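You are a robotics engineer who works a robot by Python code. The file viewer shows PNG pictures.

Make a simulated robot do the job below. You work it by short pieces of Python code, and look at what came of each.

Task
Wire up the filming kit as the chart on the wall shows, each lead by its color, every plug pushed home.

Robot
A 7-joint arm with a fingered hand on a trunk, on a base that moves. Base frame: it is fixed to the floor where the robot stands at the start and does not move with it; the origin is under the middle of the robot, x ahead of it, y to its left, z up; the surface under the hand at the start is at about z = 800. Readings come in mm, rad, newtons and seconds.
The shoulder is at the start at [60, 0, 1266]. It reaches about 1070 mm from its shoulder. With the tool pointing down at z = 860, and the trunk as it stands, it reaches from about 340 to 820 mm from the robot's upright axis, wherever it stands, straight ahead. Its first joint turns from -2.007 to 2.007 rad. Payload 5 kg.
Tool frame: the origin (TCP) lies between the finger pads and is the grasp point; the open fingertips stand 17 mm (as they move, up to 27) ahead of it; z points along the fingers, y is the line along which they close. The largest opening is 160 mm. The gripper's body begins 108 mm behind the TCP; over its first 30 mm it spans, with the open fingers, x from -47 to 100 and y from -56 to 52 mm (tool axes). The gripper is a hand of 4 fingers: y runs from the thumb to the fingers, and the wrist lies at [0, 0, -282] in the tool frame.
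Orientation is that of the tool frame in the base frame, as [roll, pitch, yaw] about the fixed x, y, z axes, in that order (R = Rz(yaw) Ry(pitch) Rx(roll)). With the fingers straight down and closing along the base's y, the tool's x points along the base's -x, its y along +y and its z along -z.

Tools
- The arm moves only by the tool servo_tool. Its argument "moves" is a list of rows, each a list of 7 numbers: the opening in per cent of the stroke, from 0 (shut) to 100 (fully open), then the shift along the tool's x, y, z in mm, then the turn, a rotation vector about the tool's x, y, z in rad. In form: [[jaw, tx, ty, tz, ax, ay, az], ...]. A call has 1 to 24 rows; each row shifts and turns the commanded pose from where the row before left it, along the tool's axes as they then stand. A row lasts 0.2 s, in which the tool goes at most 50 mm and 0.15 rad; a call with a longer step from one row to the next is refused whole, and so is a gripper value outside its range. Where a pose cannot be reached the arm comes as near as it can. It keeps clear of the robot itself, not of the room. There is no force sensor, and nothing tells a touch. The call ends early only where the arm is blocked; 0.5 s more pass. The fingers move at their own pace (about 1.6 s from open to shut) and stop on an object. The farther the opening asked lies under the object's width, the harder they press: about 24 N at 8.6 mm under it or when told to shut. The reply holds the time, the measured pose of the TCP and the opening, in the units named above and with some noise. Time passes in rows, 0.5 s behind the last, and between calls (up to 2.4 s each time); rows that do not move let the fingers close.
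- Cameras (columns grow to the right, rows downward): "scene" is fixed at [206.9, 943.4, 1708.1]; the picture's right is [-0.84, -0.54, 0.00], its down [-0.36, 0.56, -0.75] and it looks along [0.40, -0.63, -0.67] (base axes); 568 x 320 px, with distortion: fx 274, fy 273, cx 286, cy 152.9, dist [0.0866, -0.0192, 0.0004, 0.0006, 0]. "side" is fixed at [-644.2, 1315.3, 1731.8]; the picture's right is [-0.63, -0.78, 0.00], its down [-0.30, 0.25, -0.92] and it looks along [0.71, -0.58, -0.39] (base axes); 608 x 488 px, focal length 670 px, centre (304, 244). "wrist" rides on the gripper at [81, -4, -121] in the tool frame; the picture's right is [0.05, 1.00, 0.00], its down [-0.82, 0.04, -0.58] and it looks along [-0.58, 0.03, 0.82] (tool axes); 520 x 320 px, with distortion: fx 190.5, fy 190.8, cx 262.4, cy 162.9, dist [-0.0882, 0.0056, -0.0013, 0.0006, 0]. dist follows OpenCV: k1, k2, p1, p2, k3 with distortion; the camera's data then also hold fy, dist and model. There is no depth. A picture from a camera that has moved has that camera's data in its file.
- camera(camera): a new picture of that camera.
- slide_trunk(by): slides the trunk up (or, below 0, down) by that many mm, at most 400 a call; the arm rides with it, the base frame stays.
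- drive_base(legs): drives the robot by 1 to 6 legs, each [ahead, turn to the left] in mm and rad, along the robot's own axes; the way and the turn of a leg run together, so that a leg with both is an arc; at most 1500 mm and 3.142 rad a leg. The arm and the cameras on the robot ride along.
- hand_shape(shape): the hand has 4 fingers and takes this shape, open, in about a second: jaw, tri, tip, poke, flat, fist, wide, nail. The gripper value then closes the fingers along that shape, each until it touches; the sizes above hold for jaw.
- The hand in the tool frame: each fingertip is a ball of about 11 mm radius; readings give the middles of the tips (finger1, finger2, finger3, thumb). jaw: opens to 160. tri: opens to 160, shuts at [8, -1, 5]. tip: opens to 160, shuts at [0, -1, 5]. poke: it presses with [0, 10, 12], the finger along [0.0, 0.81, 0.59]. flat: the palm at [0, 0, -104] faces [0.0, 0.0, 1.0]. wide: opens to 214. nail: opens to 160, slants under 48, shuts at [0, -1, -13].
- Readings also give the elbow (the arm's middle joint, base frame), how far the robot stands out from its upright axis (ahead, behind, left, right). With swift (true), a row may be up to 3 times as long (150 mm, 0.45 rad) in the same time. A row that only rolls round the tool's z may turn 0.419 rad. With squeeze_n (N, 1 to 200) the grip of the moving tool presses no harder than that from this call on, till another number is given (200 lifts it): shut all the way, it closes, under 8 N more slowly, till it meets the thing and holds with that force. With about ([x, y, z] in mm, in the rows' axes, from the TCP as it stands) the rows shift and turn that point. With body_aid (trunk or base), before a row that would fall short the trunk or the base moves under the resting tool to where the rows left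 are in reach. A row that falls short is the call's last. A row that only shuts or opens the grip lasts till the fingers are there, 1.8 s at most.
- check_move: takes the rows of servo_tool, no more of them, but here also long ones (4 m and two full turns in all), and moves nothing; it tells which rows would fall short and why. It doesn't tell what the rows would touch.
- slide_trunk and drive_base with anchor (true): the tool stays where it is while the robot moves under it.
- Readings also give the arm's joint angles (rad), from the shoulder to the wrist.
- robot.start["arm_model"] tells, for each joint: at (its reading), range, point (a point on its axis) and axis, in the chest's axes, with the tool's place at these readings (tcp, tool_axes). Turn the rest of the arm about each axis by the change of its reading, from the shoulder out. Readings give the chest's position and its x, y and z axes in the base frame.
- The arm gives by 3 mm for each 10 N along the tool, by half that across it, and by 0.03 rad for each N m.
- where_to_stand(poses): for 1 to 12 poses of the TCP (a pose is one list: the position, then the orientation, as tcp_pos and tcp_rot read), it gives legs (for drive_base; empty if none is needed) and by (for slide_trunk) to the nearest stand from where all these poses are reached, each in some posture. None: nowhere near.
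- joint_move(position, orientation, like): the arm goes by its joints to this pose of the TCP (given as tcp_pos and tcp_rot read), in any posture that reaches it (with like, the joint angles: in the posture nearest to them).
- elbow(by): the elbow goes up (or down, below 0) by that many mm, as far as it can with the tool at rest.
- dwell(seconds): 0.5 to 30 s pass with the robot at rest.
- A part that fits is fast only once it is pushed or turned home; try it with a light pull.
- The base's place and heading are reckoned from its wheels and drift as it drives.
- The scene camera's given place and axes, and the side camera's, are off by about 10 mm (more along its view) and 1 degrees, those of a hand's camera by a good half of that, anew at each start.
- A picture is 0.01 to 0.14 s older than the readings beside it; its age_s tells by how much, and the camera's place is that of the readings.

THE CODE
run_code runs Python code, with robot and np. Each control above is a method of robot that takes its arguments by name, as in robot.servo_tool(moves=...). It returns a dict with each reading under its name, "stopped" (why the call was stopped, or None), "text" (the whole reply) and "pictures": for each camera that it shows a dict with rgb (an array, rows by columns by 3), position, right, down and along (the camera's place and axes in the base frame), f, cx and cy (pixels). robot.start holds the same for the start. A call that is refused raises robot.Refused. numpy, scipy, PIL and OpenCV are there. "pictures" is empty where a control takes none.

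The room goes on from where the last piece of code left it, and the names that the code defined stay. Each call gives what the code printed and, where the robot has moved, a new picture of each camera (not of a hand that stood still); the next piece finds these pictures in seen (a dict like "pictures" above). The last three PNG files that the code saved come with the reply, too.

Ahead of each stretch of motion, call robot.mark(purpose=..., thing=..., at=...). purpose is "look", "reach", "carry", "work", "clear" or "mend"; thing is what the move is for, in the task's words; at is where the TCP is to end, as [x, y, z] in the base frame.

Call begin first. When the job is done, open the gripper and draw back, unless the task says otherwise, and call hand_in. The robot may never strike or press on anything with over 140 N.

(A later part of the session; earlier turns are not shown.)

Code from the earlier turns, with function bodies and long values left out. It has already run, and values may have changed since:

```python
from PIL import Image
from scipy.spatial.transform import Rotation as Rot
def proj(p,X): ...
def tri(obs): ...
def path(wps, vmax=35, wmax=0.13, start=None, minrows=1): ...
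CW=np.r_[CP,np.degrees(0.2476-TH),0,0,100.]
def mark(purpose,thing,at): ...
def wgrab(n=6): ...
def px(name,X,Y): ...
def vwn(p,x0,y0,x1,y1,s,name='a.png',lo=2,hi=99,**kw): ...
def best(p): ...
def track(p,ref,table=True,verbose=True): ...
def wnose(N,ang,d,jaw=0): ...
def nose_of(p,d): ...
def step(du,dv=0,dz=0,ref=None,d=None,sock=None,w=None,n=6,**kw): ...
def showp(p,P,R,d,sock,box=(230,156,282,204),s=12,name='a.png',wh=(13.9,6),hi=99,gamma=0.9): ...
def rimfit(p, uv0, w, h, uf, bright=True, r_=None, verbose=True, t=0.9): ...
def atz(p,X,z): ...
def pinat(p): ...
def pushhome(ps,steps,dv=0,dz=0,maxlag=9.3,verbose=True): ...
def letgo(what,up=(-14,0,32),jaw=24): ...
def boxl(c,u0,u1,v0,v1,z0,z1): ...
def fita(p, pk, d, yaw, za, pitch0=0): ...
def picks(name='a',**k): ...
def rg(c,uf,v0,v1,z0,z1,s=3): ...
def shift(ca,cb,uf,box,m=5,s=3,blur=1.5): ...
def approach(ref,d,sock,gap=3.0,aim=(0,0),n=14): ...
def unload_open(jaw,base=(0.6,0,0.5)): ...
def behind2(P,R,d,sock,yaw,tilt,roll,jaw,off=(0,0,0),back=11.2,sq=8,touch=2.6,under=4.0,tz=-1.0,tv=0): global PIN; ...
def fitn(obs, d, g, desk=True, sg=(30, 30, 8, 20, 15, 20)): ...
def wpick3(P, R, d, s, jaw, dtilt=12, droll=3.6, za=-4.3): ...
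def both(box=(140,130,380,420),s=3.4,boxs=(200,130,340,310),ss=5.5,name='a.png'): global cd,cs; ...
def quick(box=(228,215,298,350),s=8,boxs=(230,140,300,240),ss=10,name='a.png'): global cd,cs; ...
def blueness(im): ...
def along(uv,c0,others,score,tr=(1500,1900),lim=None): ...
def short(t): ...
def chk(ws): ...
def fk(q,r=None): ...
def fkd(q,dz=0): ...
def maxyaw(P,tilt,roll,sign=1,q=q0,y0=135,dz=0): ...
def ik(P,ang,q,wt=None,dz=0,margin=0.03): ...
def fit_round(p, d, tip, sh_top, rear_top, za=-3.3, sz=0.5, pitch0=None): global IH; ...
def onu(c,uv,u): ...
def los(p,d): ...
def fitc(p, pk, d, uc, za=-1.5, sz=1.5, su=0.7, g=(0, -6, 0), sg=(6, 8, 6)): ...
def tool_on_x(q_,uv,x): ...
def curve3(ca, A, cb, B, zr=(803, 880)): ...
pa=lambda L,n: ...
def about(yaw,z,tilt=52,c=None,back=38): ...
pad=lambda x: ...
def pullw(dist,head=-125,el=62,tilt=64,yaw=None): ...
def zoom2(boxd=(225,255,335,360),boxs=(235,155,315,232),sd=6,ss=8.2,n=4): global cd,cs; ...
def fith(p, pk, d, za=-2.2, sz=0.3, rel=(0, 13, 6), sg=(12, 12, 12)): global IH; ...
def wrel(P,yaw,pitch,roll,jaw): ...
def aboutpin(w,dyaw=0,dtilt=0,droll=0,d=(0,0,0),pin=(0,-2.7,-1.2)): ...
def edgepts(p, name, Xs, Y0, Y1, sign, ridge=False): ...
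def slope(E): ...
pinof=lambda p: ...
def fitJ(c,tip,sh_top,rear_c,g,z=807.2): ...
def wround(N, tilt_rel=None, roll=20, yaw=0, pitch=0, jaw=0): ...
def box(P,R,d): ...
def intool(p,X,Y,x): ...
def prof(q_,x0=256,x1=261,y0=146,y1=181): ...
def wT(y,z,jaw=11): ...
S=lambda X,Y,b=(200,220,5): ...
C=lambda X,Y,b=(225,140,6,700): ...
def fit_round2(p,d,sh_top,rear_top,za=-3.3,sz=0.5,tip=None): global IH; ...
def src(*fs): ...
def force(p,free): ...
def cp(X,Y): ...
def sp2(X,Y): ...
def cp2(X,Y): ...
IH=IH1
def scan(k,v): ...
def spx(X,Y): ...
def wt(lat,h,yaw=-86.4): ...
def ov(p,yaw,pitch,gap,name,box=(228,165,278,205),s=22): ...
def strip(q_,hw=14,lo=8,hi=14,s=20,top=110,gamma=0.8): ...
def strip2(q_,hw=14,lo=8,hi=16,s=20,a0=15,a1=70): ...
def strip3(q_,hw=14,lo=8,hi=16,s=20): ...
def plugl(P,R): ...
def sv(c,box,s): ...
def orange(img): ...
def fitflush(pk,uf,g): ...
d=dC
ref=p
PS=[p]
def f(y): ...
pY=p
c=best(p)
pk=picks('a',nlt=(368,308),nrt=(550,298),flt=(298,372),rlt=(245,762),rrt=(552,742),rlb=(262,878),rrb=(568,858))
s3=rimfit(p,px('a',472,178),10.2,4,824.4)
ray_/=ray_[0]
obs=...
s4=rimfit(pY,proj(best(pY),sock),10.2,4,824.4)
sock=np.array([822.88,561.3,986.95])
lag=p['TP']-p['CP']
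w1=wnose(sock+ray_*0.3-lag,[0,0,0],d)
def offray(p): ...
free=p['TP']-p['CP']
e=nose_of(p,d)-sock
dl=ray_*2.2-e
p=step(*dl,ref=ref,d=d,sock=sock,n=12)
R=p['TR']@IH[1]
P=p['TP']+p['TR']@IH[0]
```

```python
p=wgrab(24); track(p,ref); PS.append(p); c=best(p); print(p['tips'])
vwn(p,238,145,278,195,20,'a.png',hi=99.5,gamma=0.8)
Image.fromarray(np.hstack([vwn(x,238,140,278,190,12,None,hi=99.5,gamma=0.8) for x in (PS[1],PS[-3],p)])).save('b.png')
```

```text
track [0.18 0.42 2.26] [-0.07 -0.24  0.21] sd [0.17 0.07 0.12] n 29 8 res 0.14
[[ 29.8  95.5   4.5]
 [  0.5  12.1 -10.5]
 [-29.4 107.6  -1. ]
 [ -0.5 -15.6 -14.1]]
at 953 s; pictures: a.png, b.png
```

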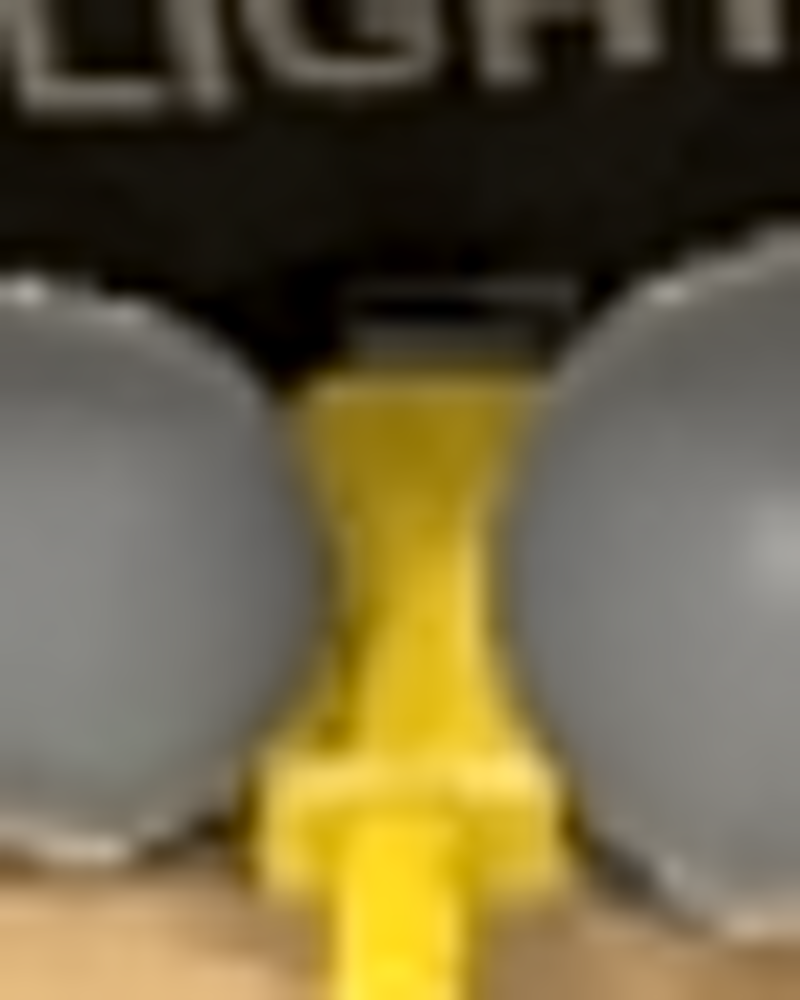

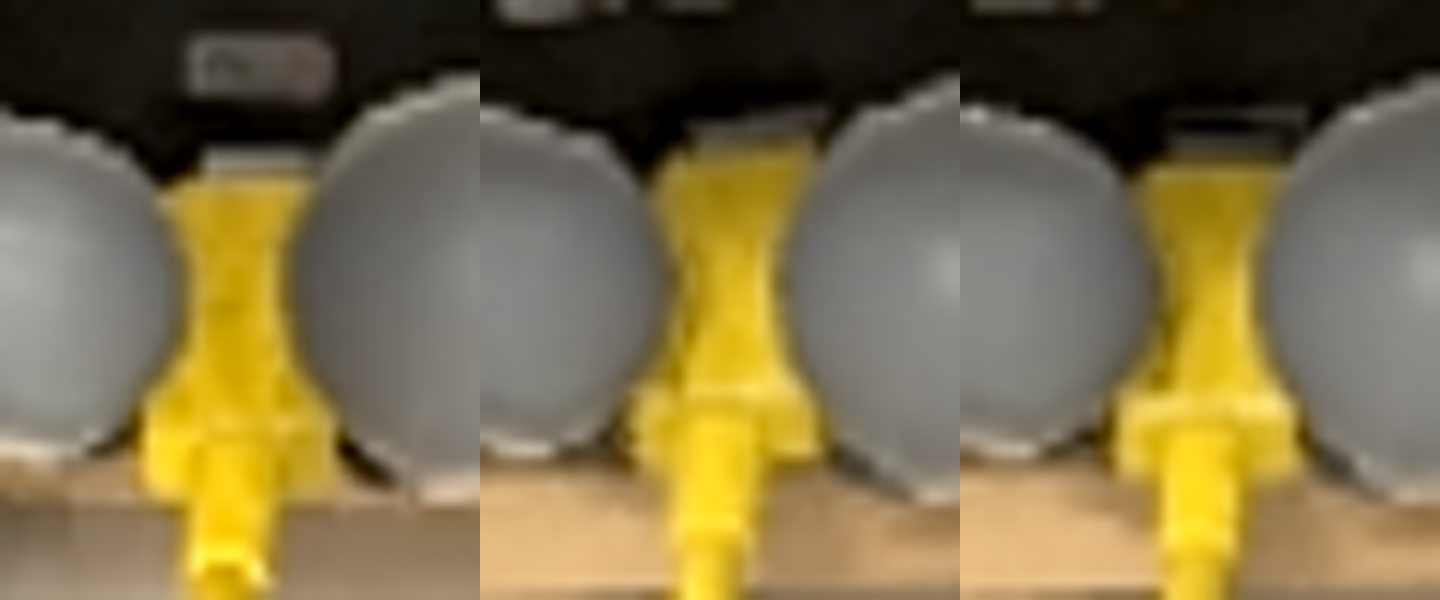

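```python
pk=picks('a',nlt=(352,328),nrt=(532,326),fct=(430,377),rlt=(258,780),rrt=(560,780),rlb=(262,892),rrb=(568,890))
fith(p,pk,d,za=-1.2,rel=(0,10,5))
print(offray(p))
R=p['TR']@IH[1]; P=p['TP']+p['TR']@IH[0]
showp(p,P,R,d,sock,box=(238,150,278,195),s=16,name='b.png',wh=(10.2,4),hi=99.5,gamma=0.7)
print(np.degrees(Rot.from_matrix(R).as_euler('ZYX')))
```

```text
shoulder [-19.4   -2.44   3.34] nose [-27.19  -2.48   5.17] hand ang [ 0.3 13.2  5. ] cost 6.6 fat 0.18 [-1.3  0.8  1.5  0.8 -0.4 -2.2  1.2 -0.1 -1.   0.1  0.   0.4 -0.1  0.1]
(np.float64(1.53), array([ 0.98, -0.72]))
[ 2.035 -0.521  4.99 ]
at 953 s; pictures: b.png
```

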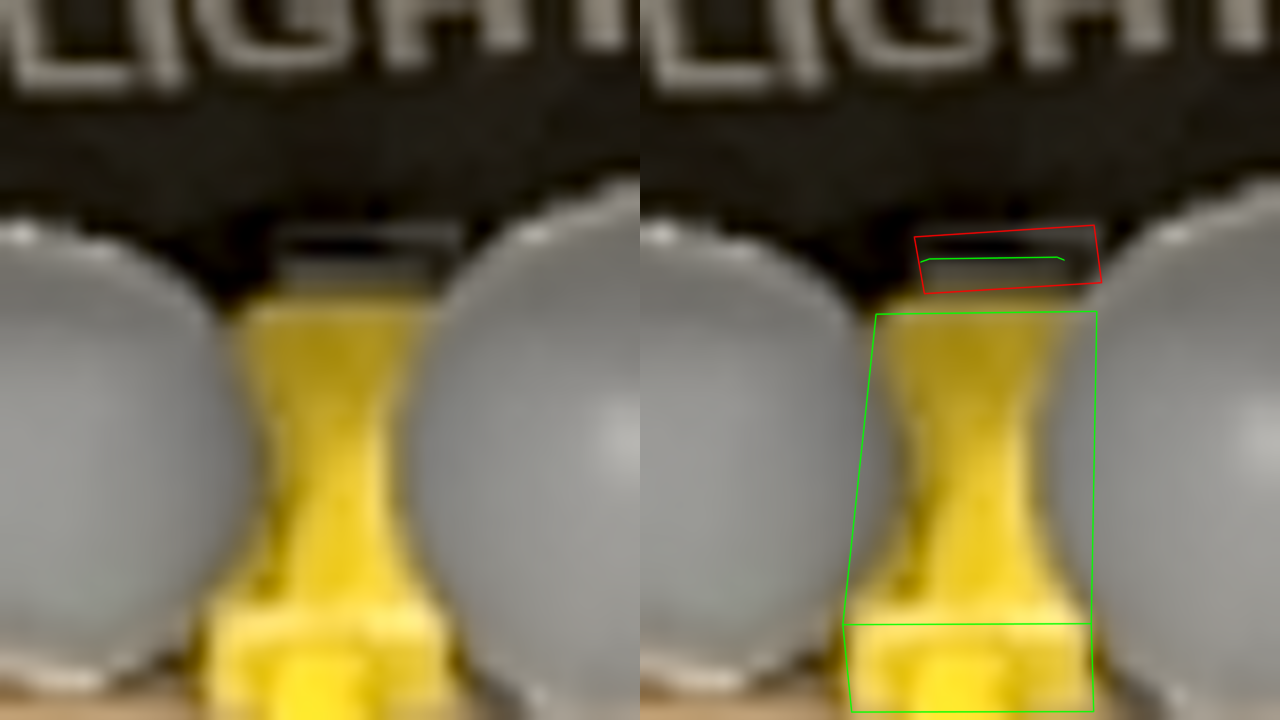

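```python
ray_=np.array([1,0.05,-0.66]); lag=p['TP']-p['CP']
w1=wnose(sock+ray_*2.2-lag*[1,0.7,0.9],[0,0,0],d); print(w1.round(2),CW.round(2))
p=step(0,ref=ref,d=d,sock=sock,w=path([w1],minrows=3),n=16); print(offray(p),force(p,free),(p['tcp']-p['CP']).round(1))
R=p['TR']@IH[1]; P=p['TP']+p['TR']@IH[0]
showp(p,P,R,d,sock,box=(238,150,278,195),s=16,name='b.png',wh=(10.2,4),hi=99.5,gamma=0.7)
```

```text
[797.24 563.53 982.5    0.34  13.22   4.96   0.  ] [796.5  563.54 981.98   2.21  13.53  10.02   0.  ]
lag [-0.06  0.46  1.67] rot [0.2  0.03 0.12] nose-sock [ 1.97  0.33 -1.83] w 3.5 [0.5, 12.1, -10.5] [-0.5, -15.6, -14.1]
(np.float64(1.97), array([ 0.23, -0.54])) [-2.  0. -1.] [0.1 0.  2.3]
at 954 s; pictures: scene, wrist, side, b.png
```

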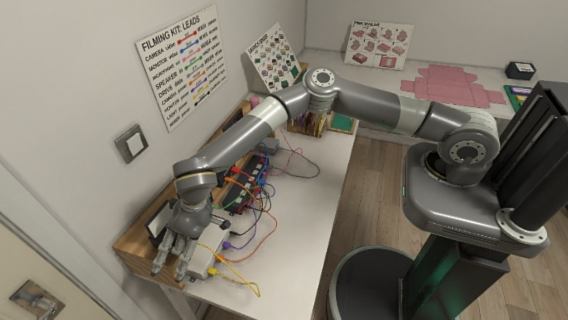

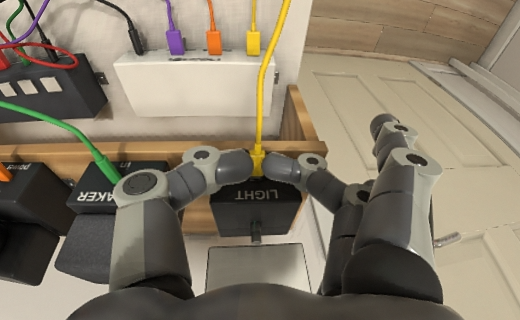

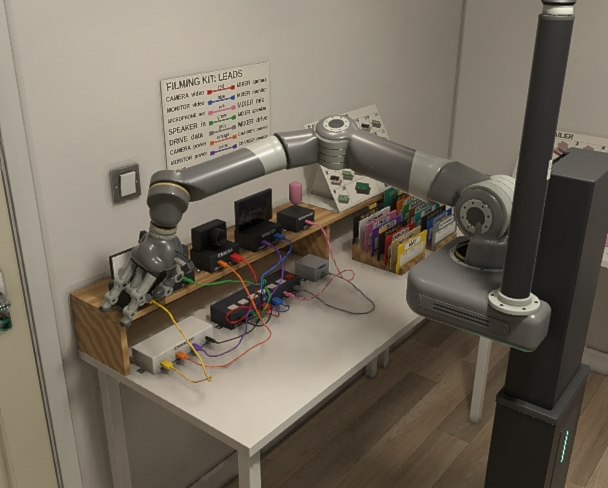

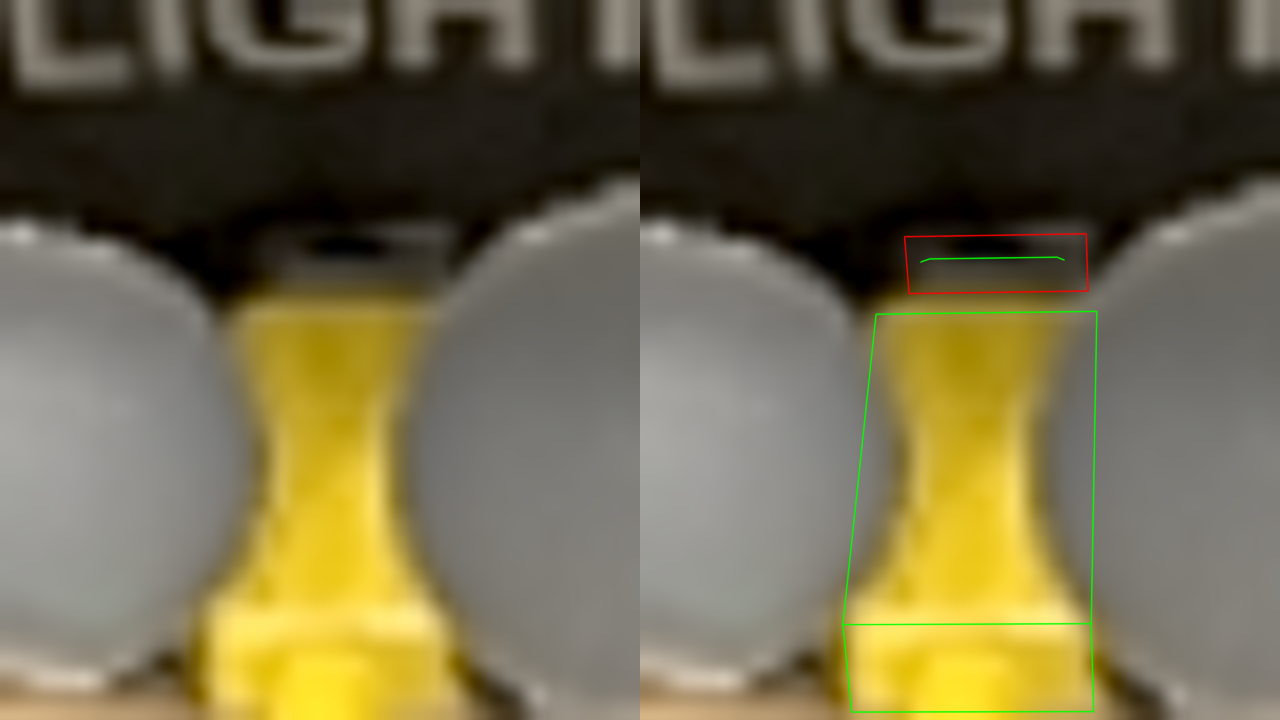

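```python
free=p['TP']-p['CP']
p=step(2.6,-0.2,0.1,ref=ref,d=d,sock=sock,n=12); print(force(p,free),(p['tcp']-p['CP']).round(1))
R=p['TR']@IH[1]; P=p['TP']+p['TR']@IH[0]
showp(p,P,R,d,sock,box=(238,150,278,195),s=16,name='b.png',wh=(10.2,4),hi=99.5,gamma=0.7)
```

```text
lag [-1.92  0.58  1.66] rot [0.21 0.07 0.22] nose-sock [ 2.72  0.3  -1.77] w 3.5 [0.5, 12.1, -10.5] [-0.5, -15.6, -14.1]
[-12.   1.  -1.] [-0.8  1.3  1.7]
at 954 s; pictures: scene, wrist, side, b.png
```

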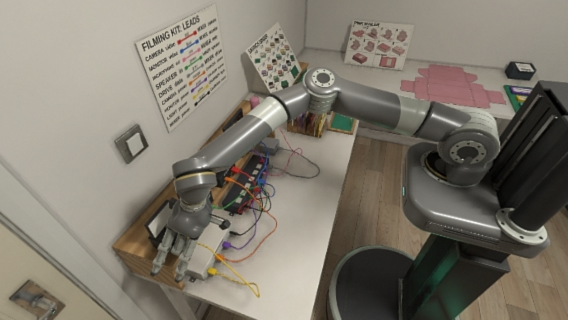

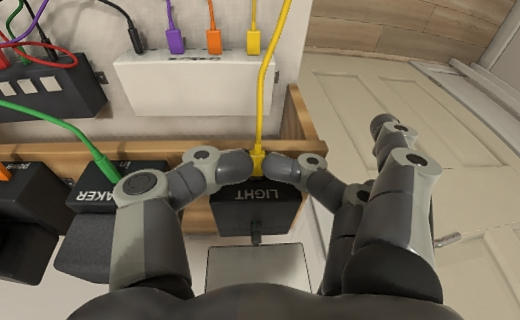

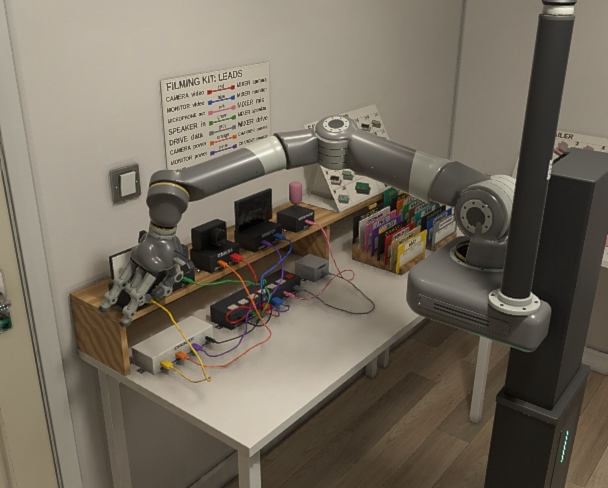

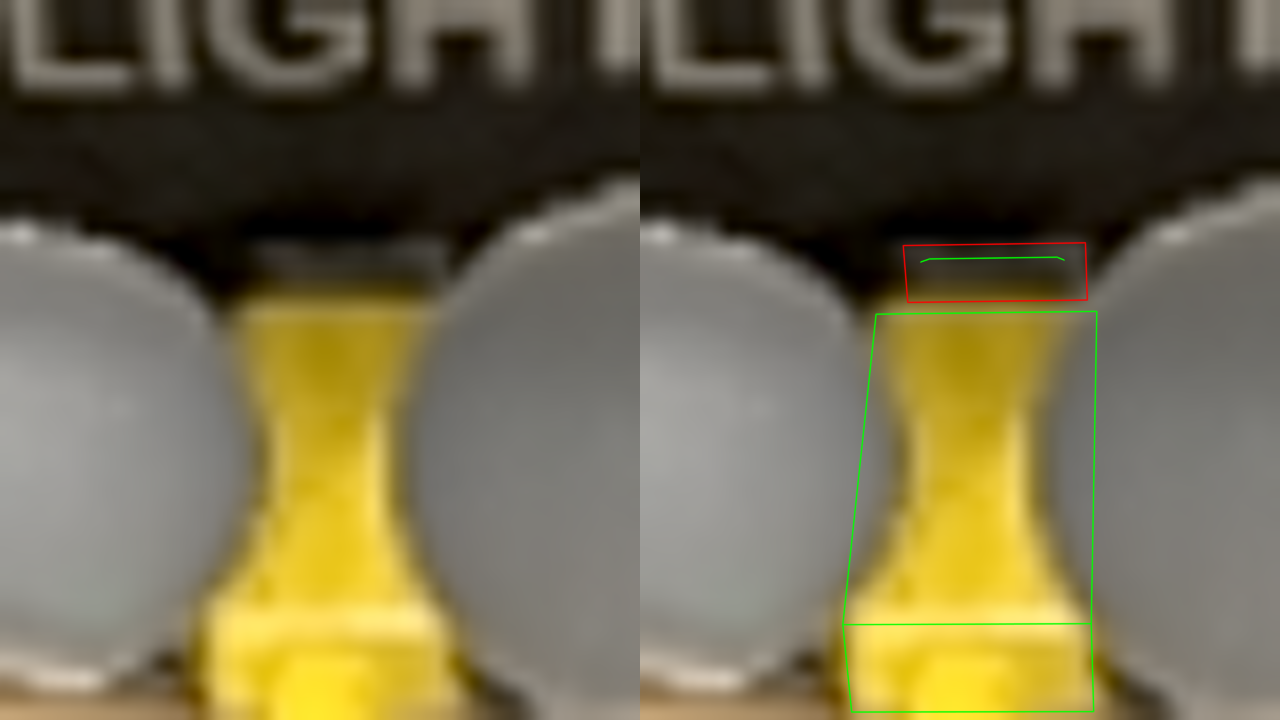

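```python
p=step(0.2,-0.2,1.4,ref=ref,d=d,sock=sock,n=12); print(force(p,free),(p['tcp']-p['CP']).round(1))
R=p['TR']@IH[1]; P=p['TP']+p['TR']@IH[0]
showp(p,P,R,d,sock,box=(238,150,278,195),s=16,name='b.png',wh=(10.2,4),hi=99.5,gamma=0.7)
```

```text
lag [-1.86  0.76  0.5 ] rot [0.17 0.09 0.21] nose-sock [ 2.98  0.28 -1.54] w 3.5 [0.5, 12.1, -10.5] [-0.5, -15.6, -14.1]
[-13.   2.  -5.] [-0.9  1.4  0.6]
at 955 s; pictures: scene, wrist, side, b.png
```

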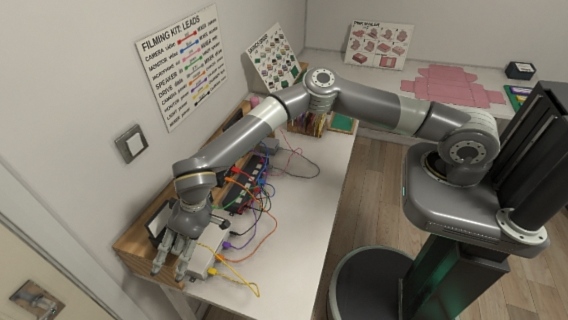

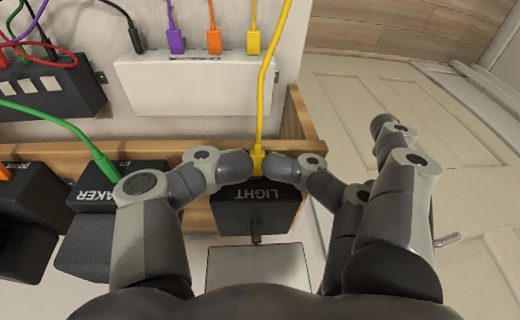

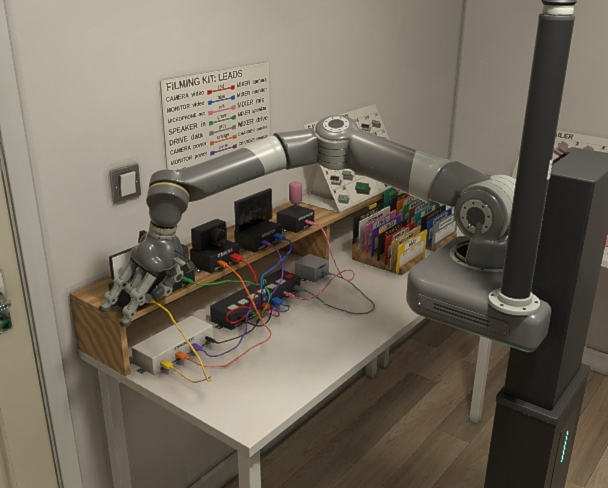

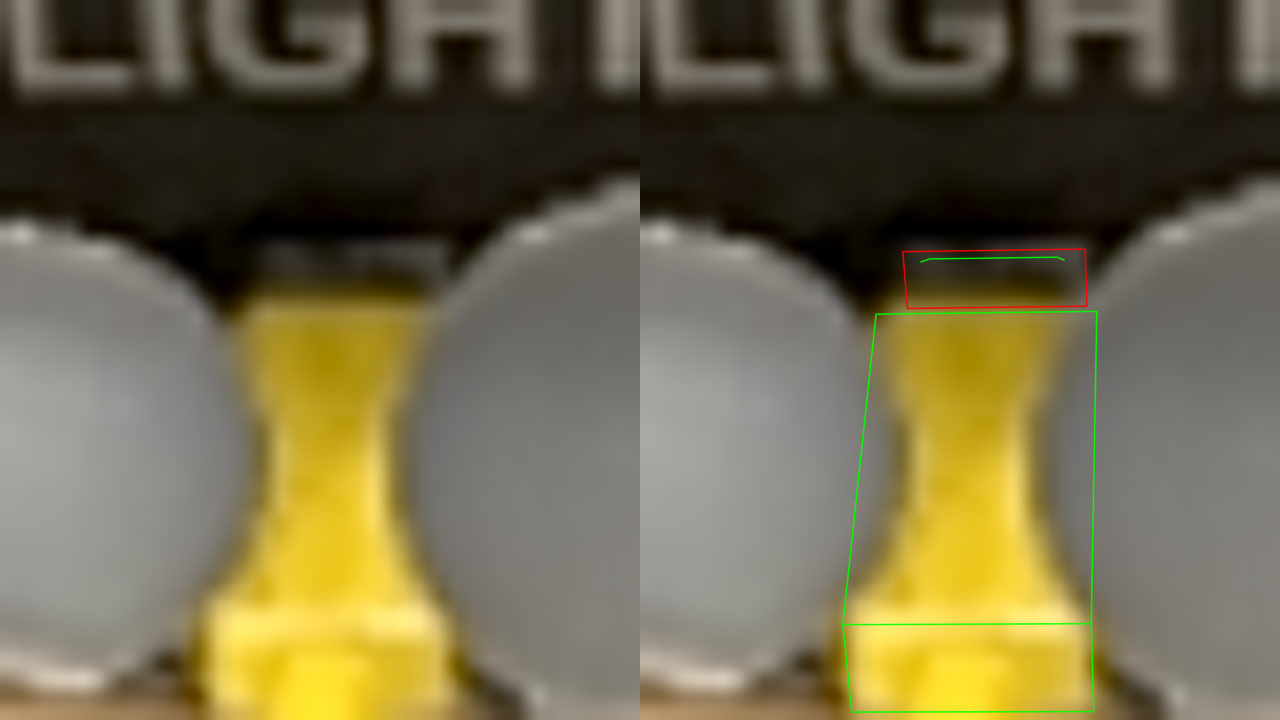

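```python
w1=CW+[-0.9,-0.1,-0.2,0,0,0,0]
p=step(0,ref=ref,d=d,sock=sock,w=[w1]*5,n=16,squeeze=24); print(force(p,free),(p['tcp']-p['CP']).round(1),p['tips'])
R=p['TR']@IH[1]; P=p['TP']+p['TR']@IH[0]
showp(p,P,R,d,sock,box=(238,150,278,198),s=16,name='b.png',wh=(10.2,4),hi=99.5,gamma=0.7)
```

```text
lag [-1.26  0.17  1.1 ] rot [0.08 0.14 0.23] nose-sock [ 2.68 -0.4  -1.15] w 2.3 [0.5, 12.1, -10.5] [0.3, -16.2, -13.0]
[-8. -2. -3.] [-1.5 -0.2  0. ] [[ 29.8  95.5   4.5]
 [  0.5  12.1 -10.5]
 [-29.4 107.6  -1. ]
 [  0.3 -16.2 -13. ]]
at 956 s; pictures: scene, wrist, side, b.png
```

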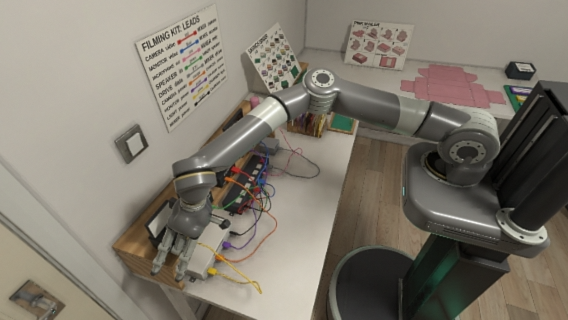

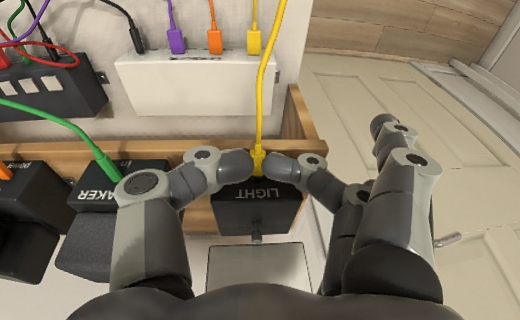

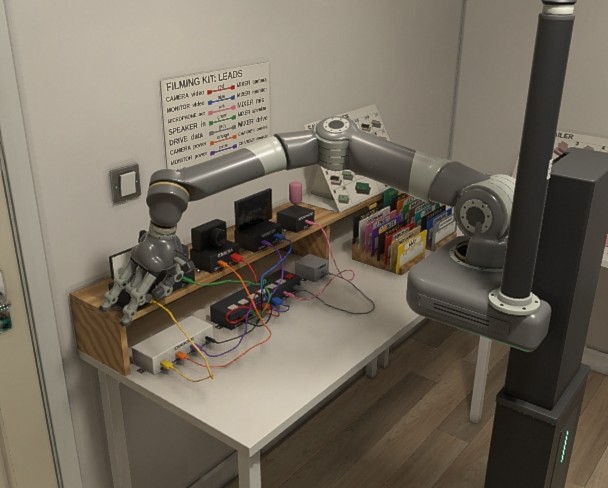

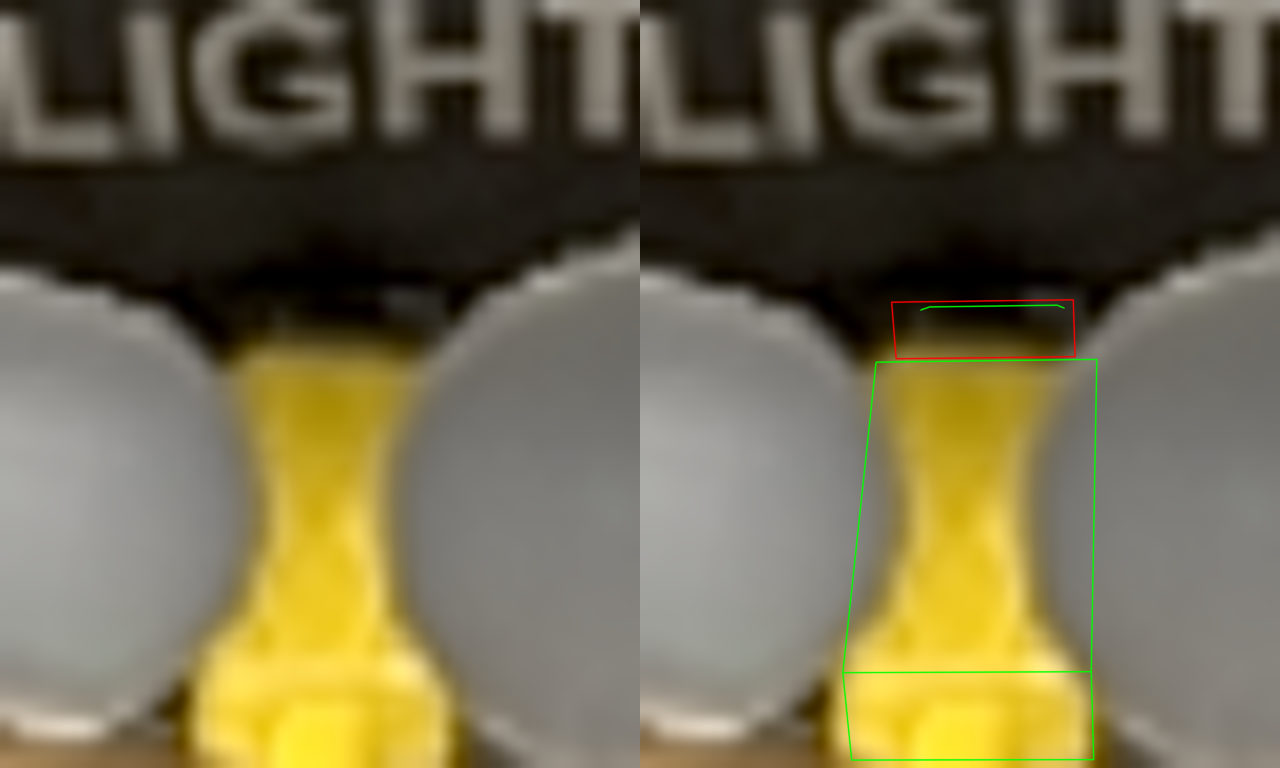

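```python
p=step(2.0,-0.1,-0.5,ref=ref,d=d,sock=sock,n=16); print(force(p,free),(p['tcp']-p['CP']).round(1))
R=p['TR']@IH[1]; P=p['TP']+p['TR']@IH[0]
showp(p,P,R,d,sock,box=(238,147,278,195),s=16,name='b.png',wh=(10.2,4),hi=99.5,gamma=0.7)
```

```text
lag [-2.72  0.34  1.49] rot [0.15 0.15 0.17] nose-sock [ 3.22 -0.36 -1.27] w 2.3 [0.5, 12.1, -10.5] [0.3, -16.2, -13.0]
[-17.  -1.  -3.] [-3.  -0.2  0.4]
at 957 s; pictures: scene, wrist, side, b.png
```

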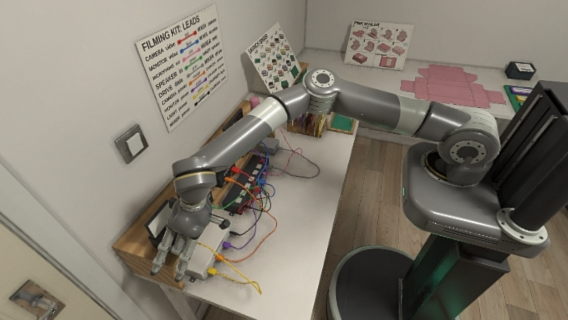

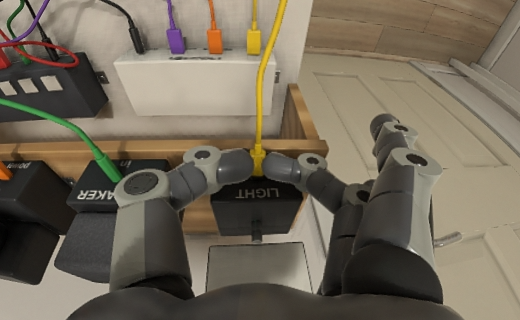

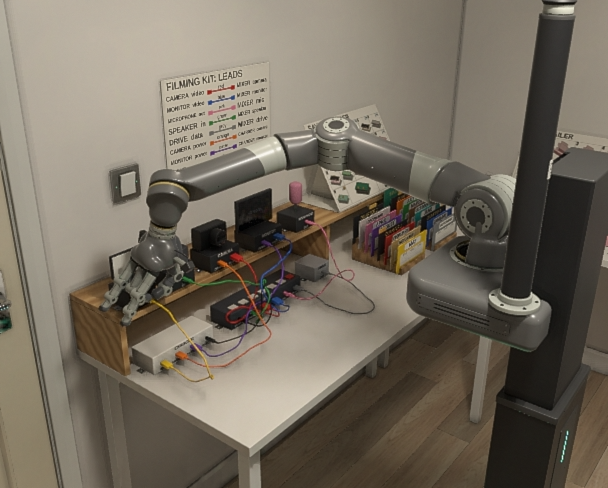

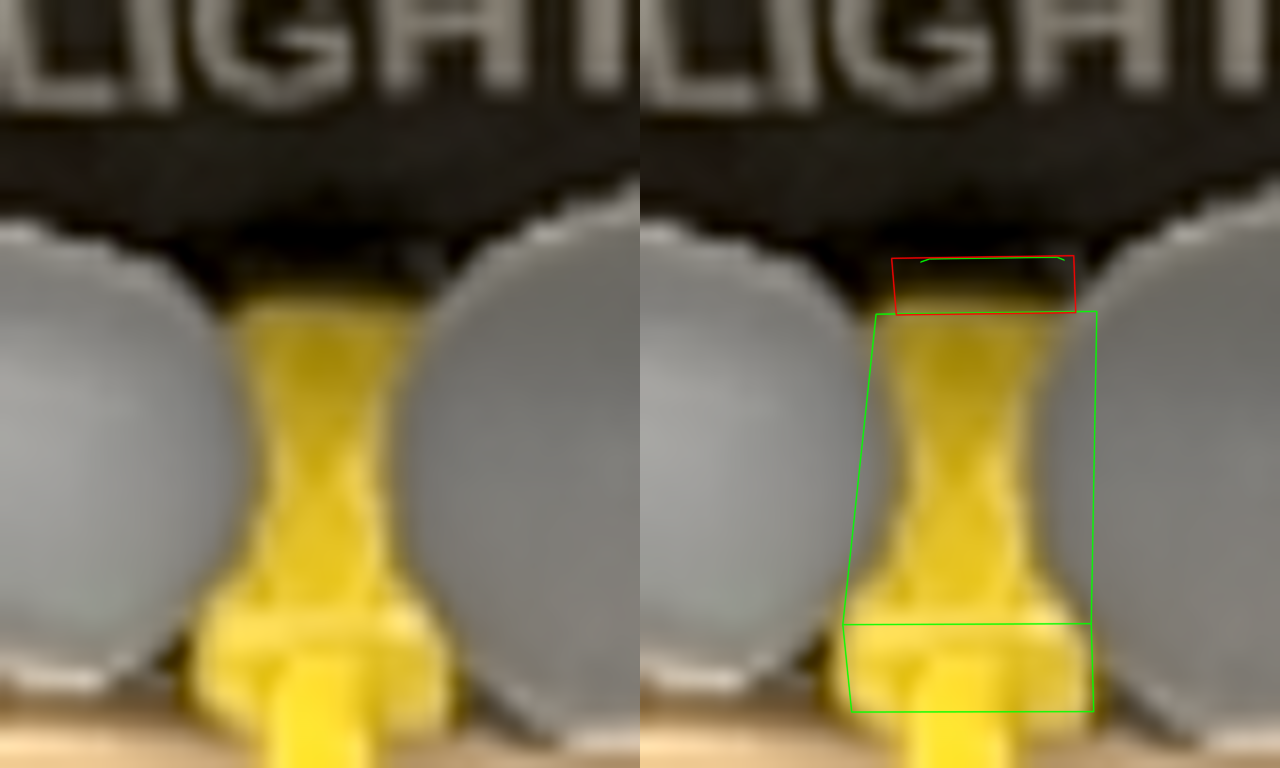

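```python
p=step(1.7,0,-0.5,ref=ref,d=d,sock=sock,n=16); print(force(p,free),(p['tcp']-p['CP']).round(1))
R=p['TR']@IH[1]; P=p['TP']+p['TR']@IH[0]
showp(p,P,R,d,sock,box=(238,145,278,195),s=16,name='b.png',wh=(10.2,4),hi=99.5,gamma=0.7)
```

```text
lag [-3.26  0.38  1.96] rot [ 0.18 -0.05  0.09] nose-sock [ 4.36 -0.36 -1.21] w 2.3 [0.5, 12.1, -10.5] [0.3, -16.2, -13.0]
[-21.  -0.  -1.] [-2.9 -0.1  2.2]
at 957 s; pictures: scene, wrist, side, b.png
```

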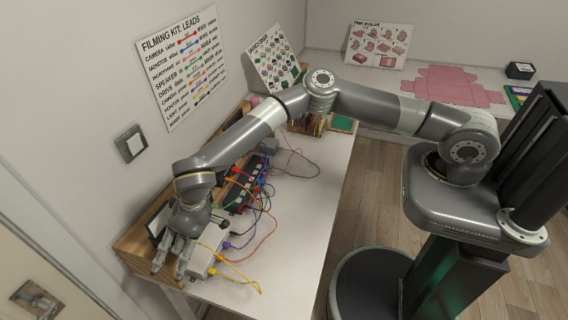

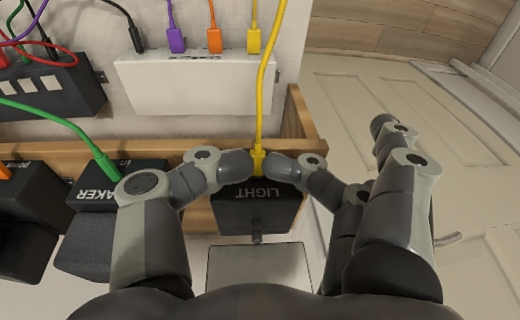

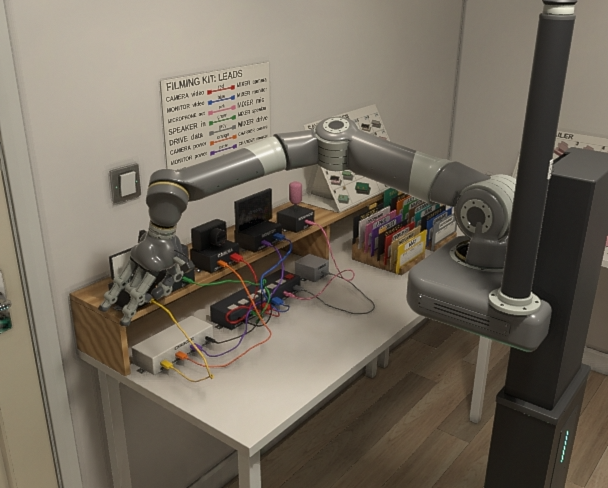

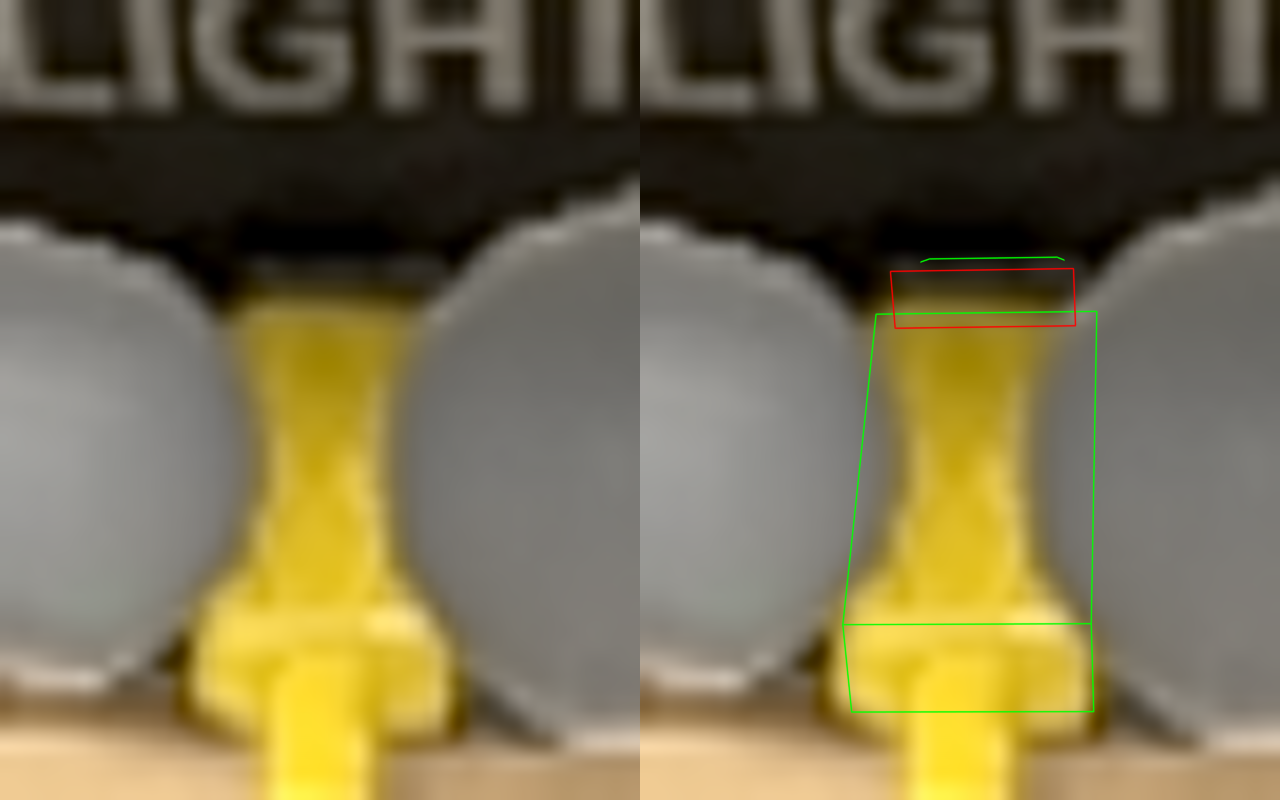

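```python
p=step(1.8,0,-0.15,ref=ref,d=d,sock=sock,n=16); print(force(p,free),(p['tcp']-p['CP']).round(1))
R=p['TR']@IH[1]; P=p['TP']+p['TR']@IH[0]
showp(p,P,R,d,sock,box=(238,145,278,195),s=16,name='b.png',wh=(10.2,4),hi=99.5,gamma=0.7)
```

```text
lag [-4.3   0.47  1.89] rot [0.18 0.05 0.04] nose-sock [ 5.13 -0.29 -1.48] w 2.4 [0.5, 12.1, -10.5] [0.3, -16.2, -13.0]
[-27.   0.  -2.] [-3.4  0.3  1.4]
at 957 s; pictures: scene, wrist, side, b.png
```

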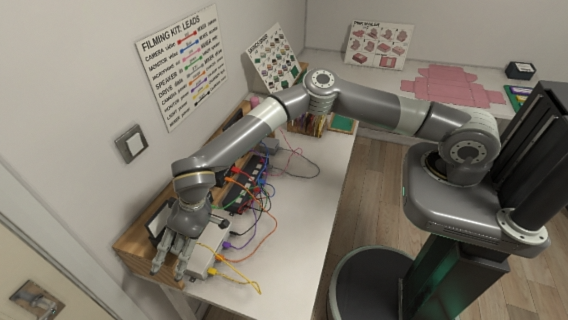

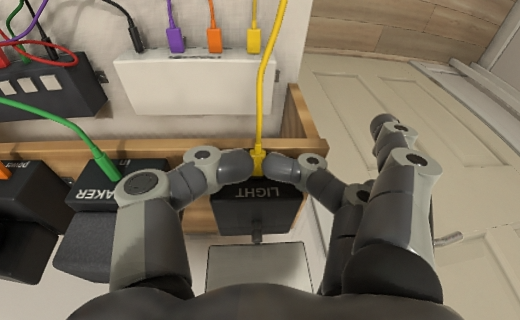

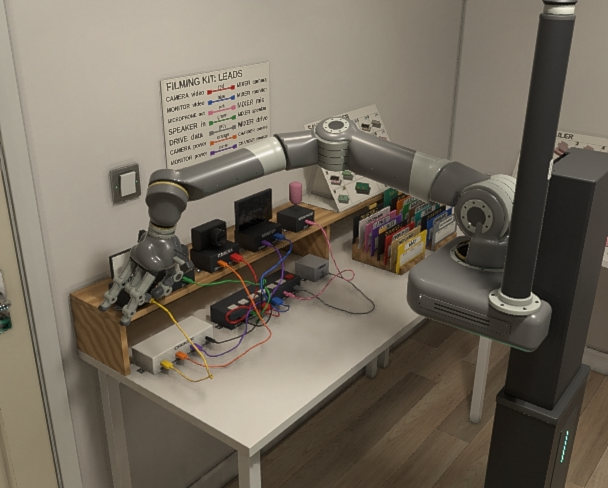

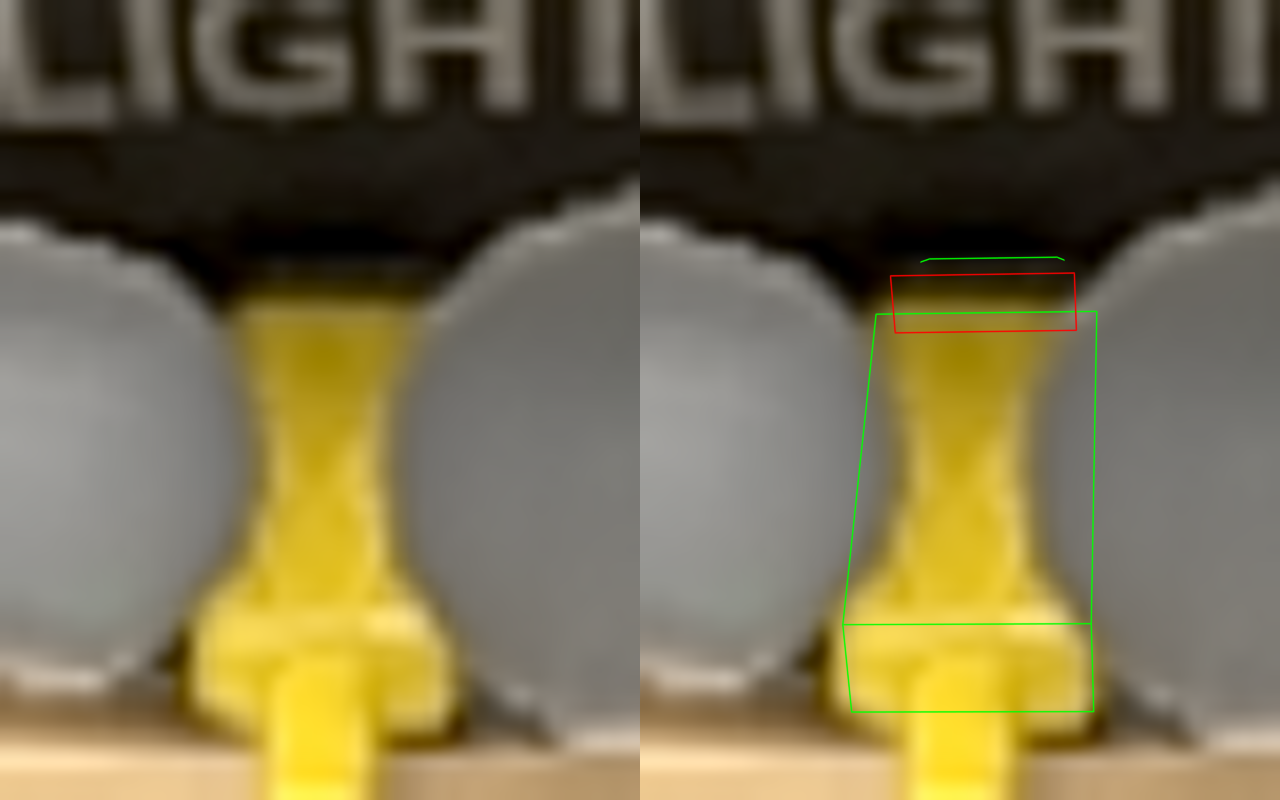

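```python
p=step(1.4,0,-0.4,ref=ref,d=d,sock=sock,n=16); print(force(p,free),(p['tcp']-p['CP']).round(1))
R=p['TR']@IH[1]; P=p['TP']+p['TR']@IH[0]
showp(p,P,R,d,sock,box=(238,145,278,195),s=16,name='b.png',wh=(10.2,4),hi=99.5,gamma=0.7)
```

```text
lag [-5.46  0.45  2.19] rot [ 0.17 -0.02  0.03] nose-sock [ 5.36 -0.32 -1.54] w 2.3 [0.5, 12.1, -10.5] [0.3, -16.2, -13.0]
[-35.   0.  -2.] [-4.7  0.3  1.9]
at 958 s; pictures: scene, wrist, side, b.png
```

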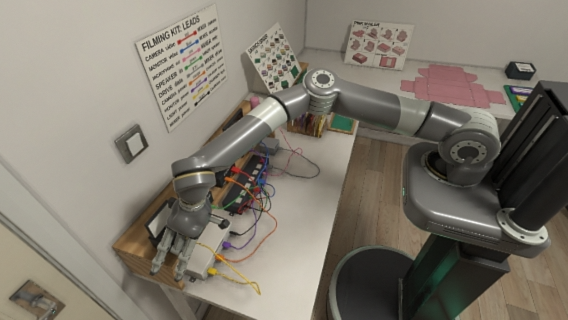

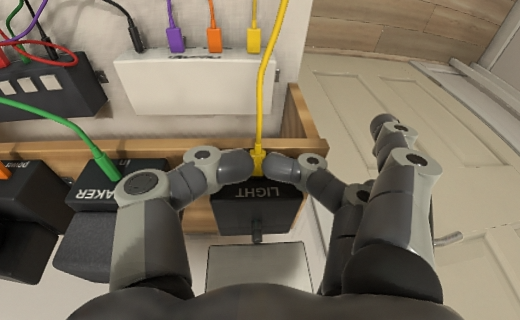

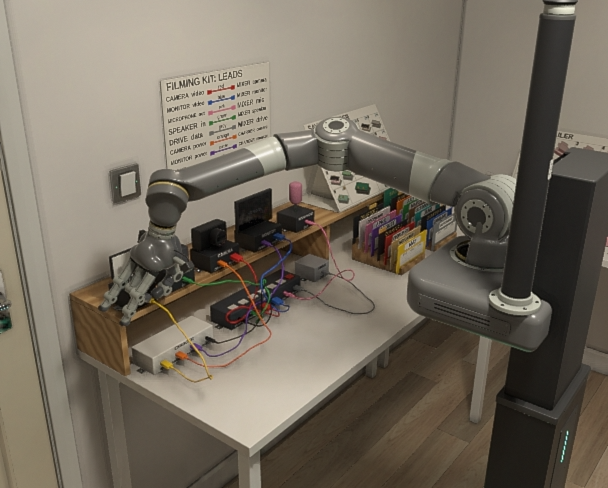

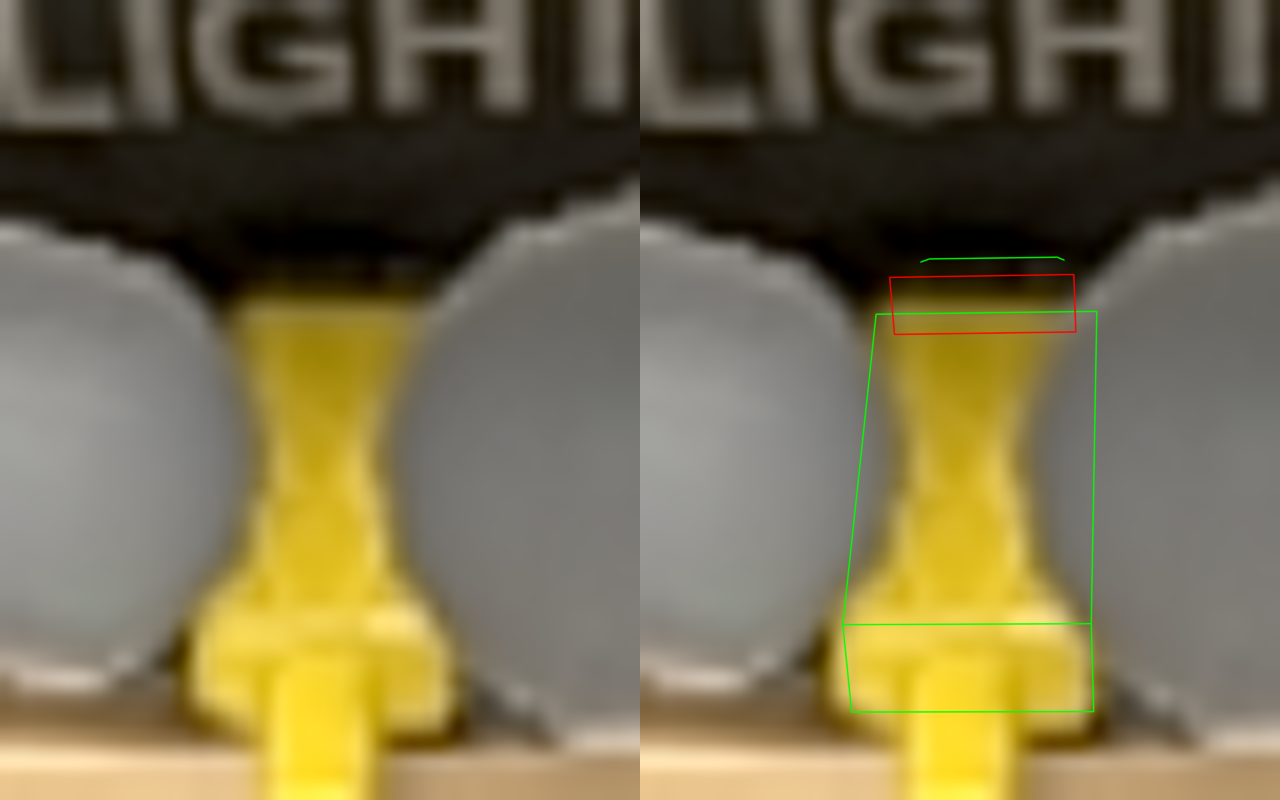

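```python
nz=IH[0]+IH[1]@[d[3]+d[6]-3,0,0]
w1=aboutpin(CW,0,-3,0,(0.2,0,-0.2),pin=nz)
p=step(0,ref=ref,d=d,sock=sock,w=[(CW+w1)/2,w1],n=16); print(force(p,free),(p['tcp']-p['CP']).round(1))
R=p['TR']@IH[1]; P=p['TP']+p['TR']@IH[0]
showp(p,P,R,d,sock,box=(238,145,278,195),s=16,name='b.png',wh=(10.2,4),hi=99.5,gamma=0.7)
```

```text
lag [-5.21  0.58  2.35] rot [-0.12 -0.   -0.22] nose-sock [ 5.8  -0.3  -1.74] w 2.3 [0.5, 12.1, -10.5] [0.3, -16.2, -13.0]
[-33.   1.  -1.] [-5.6 -0.5  2.1]
at 958 s; pictures: scene, wrist, side, b.png
```

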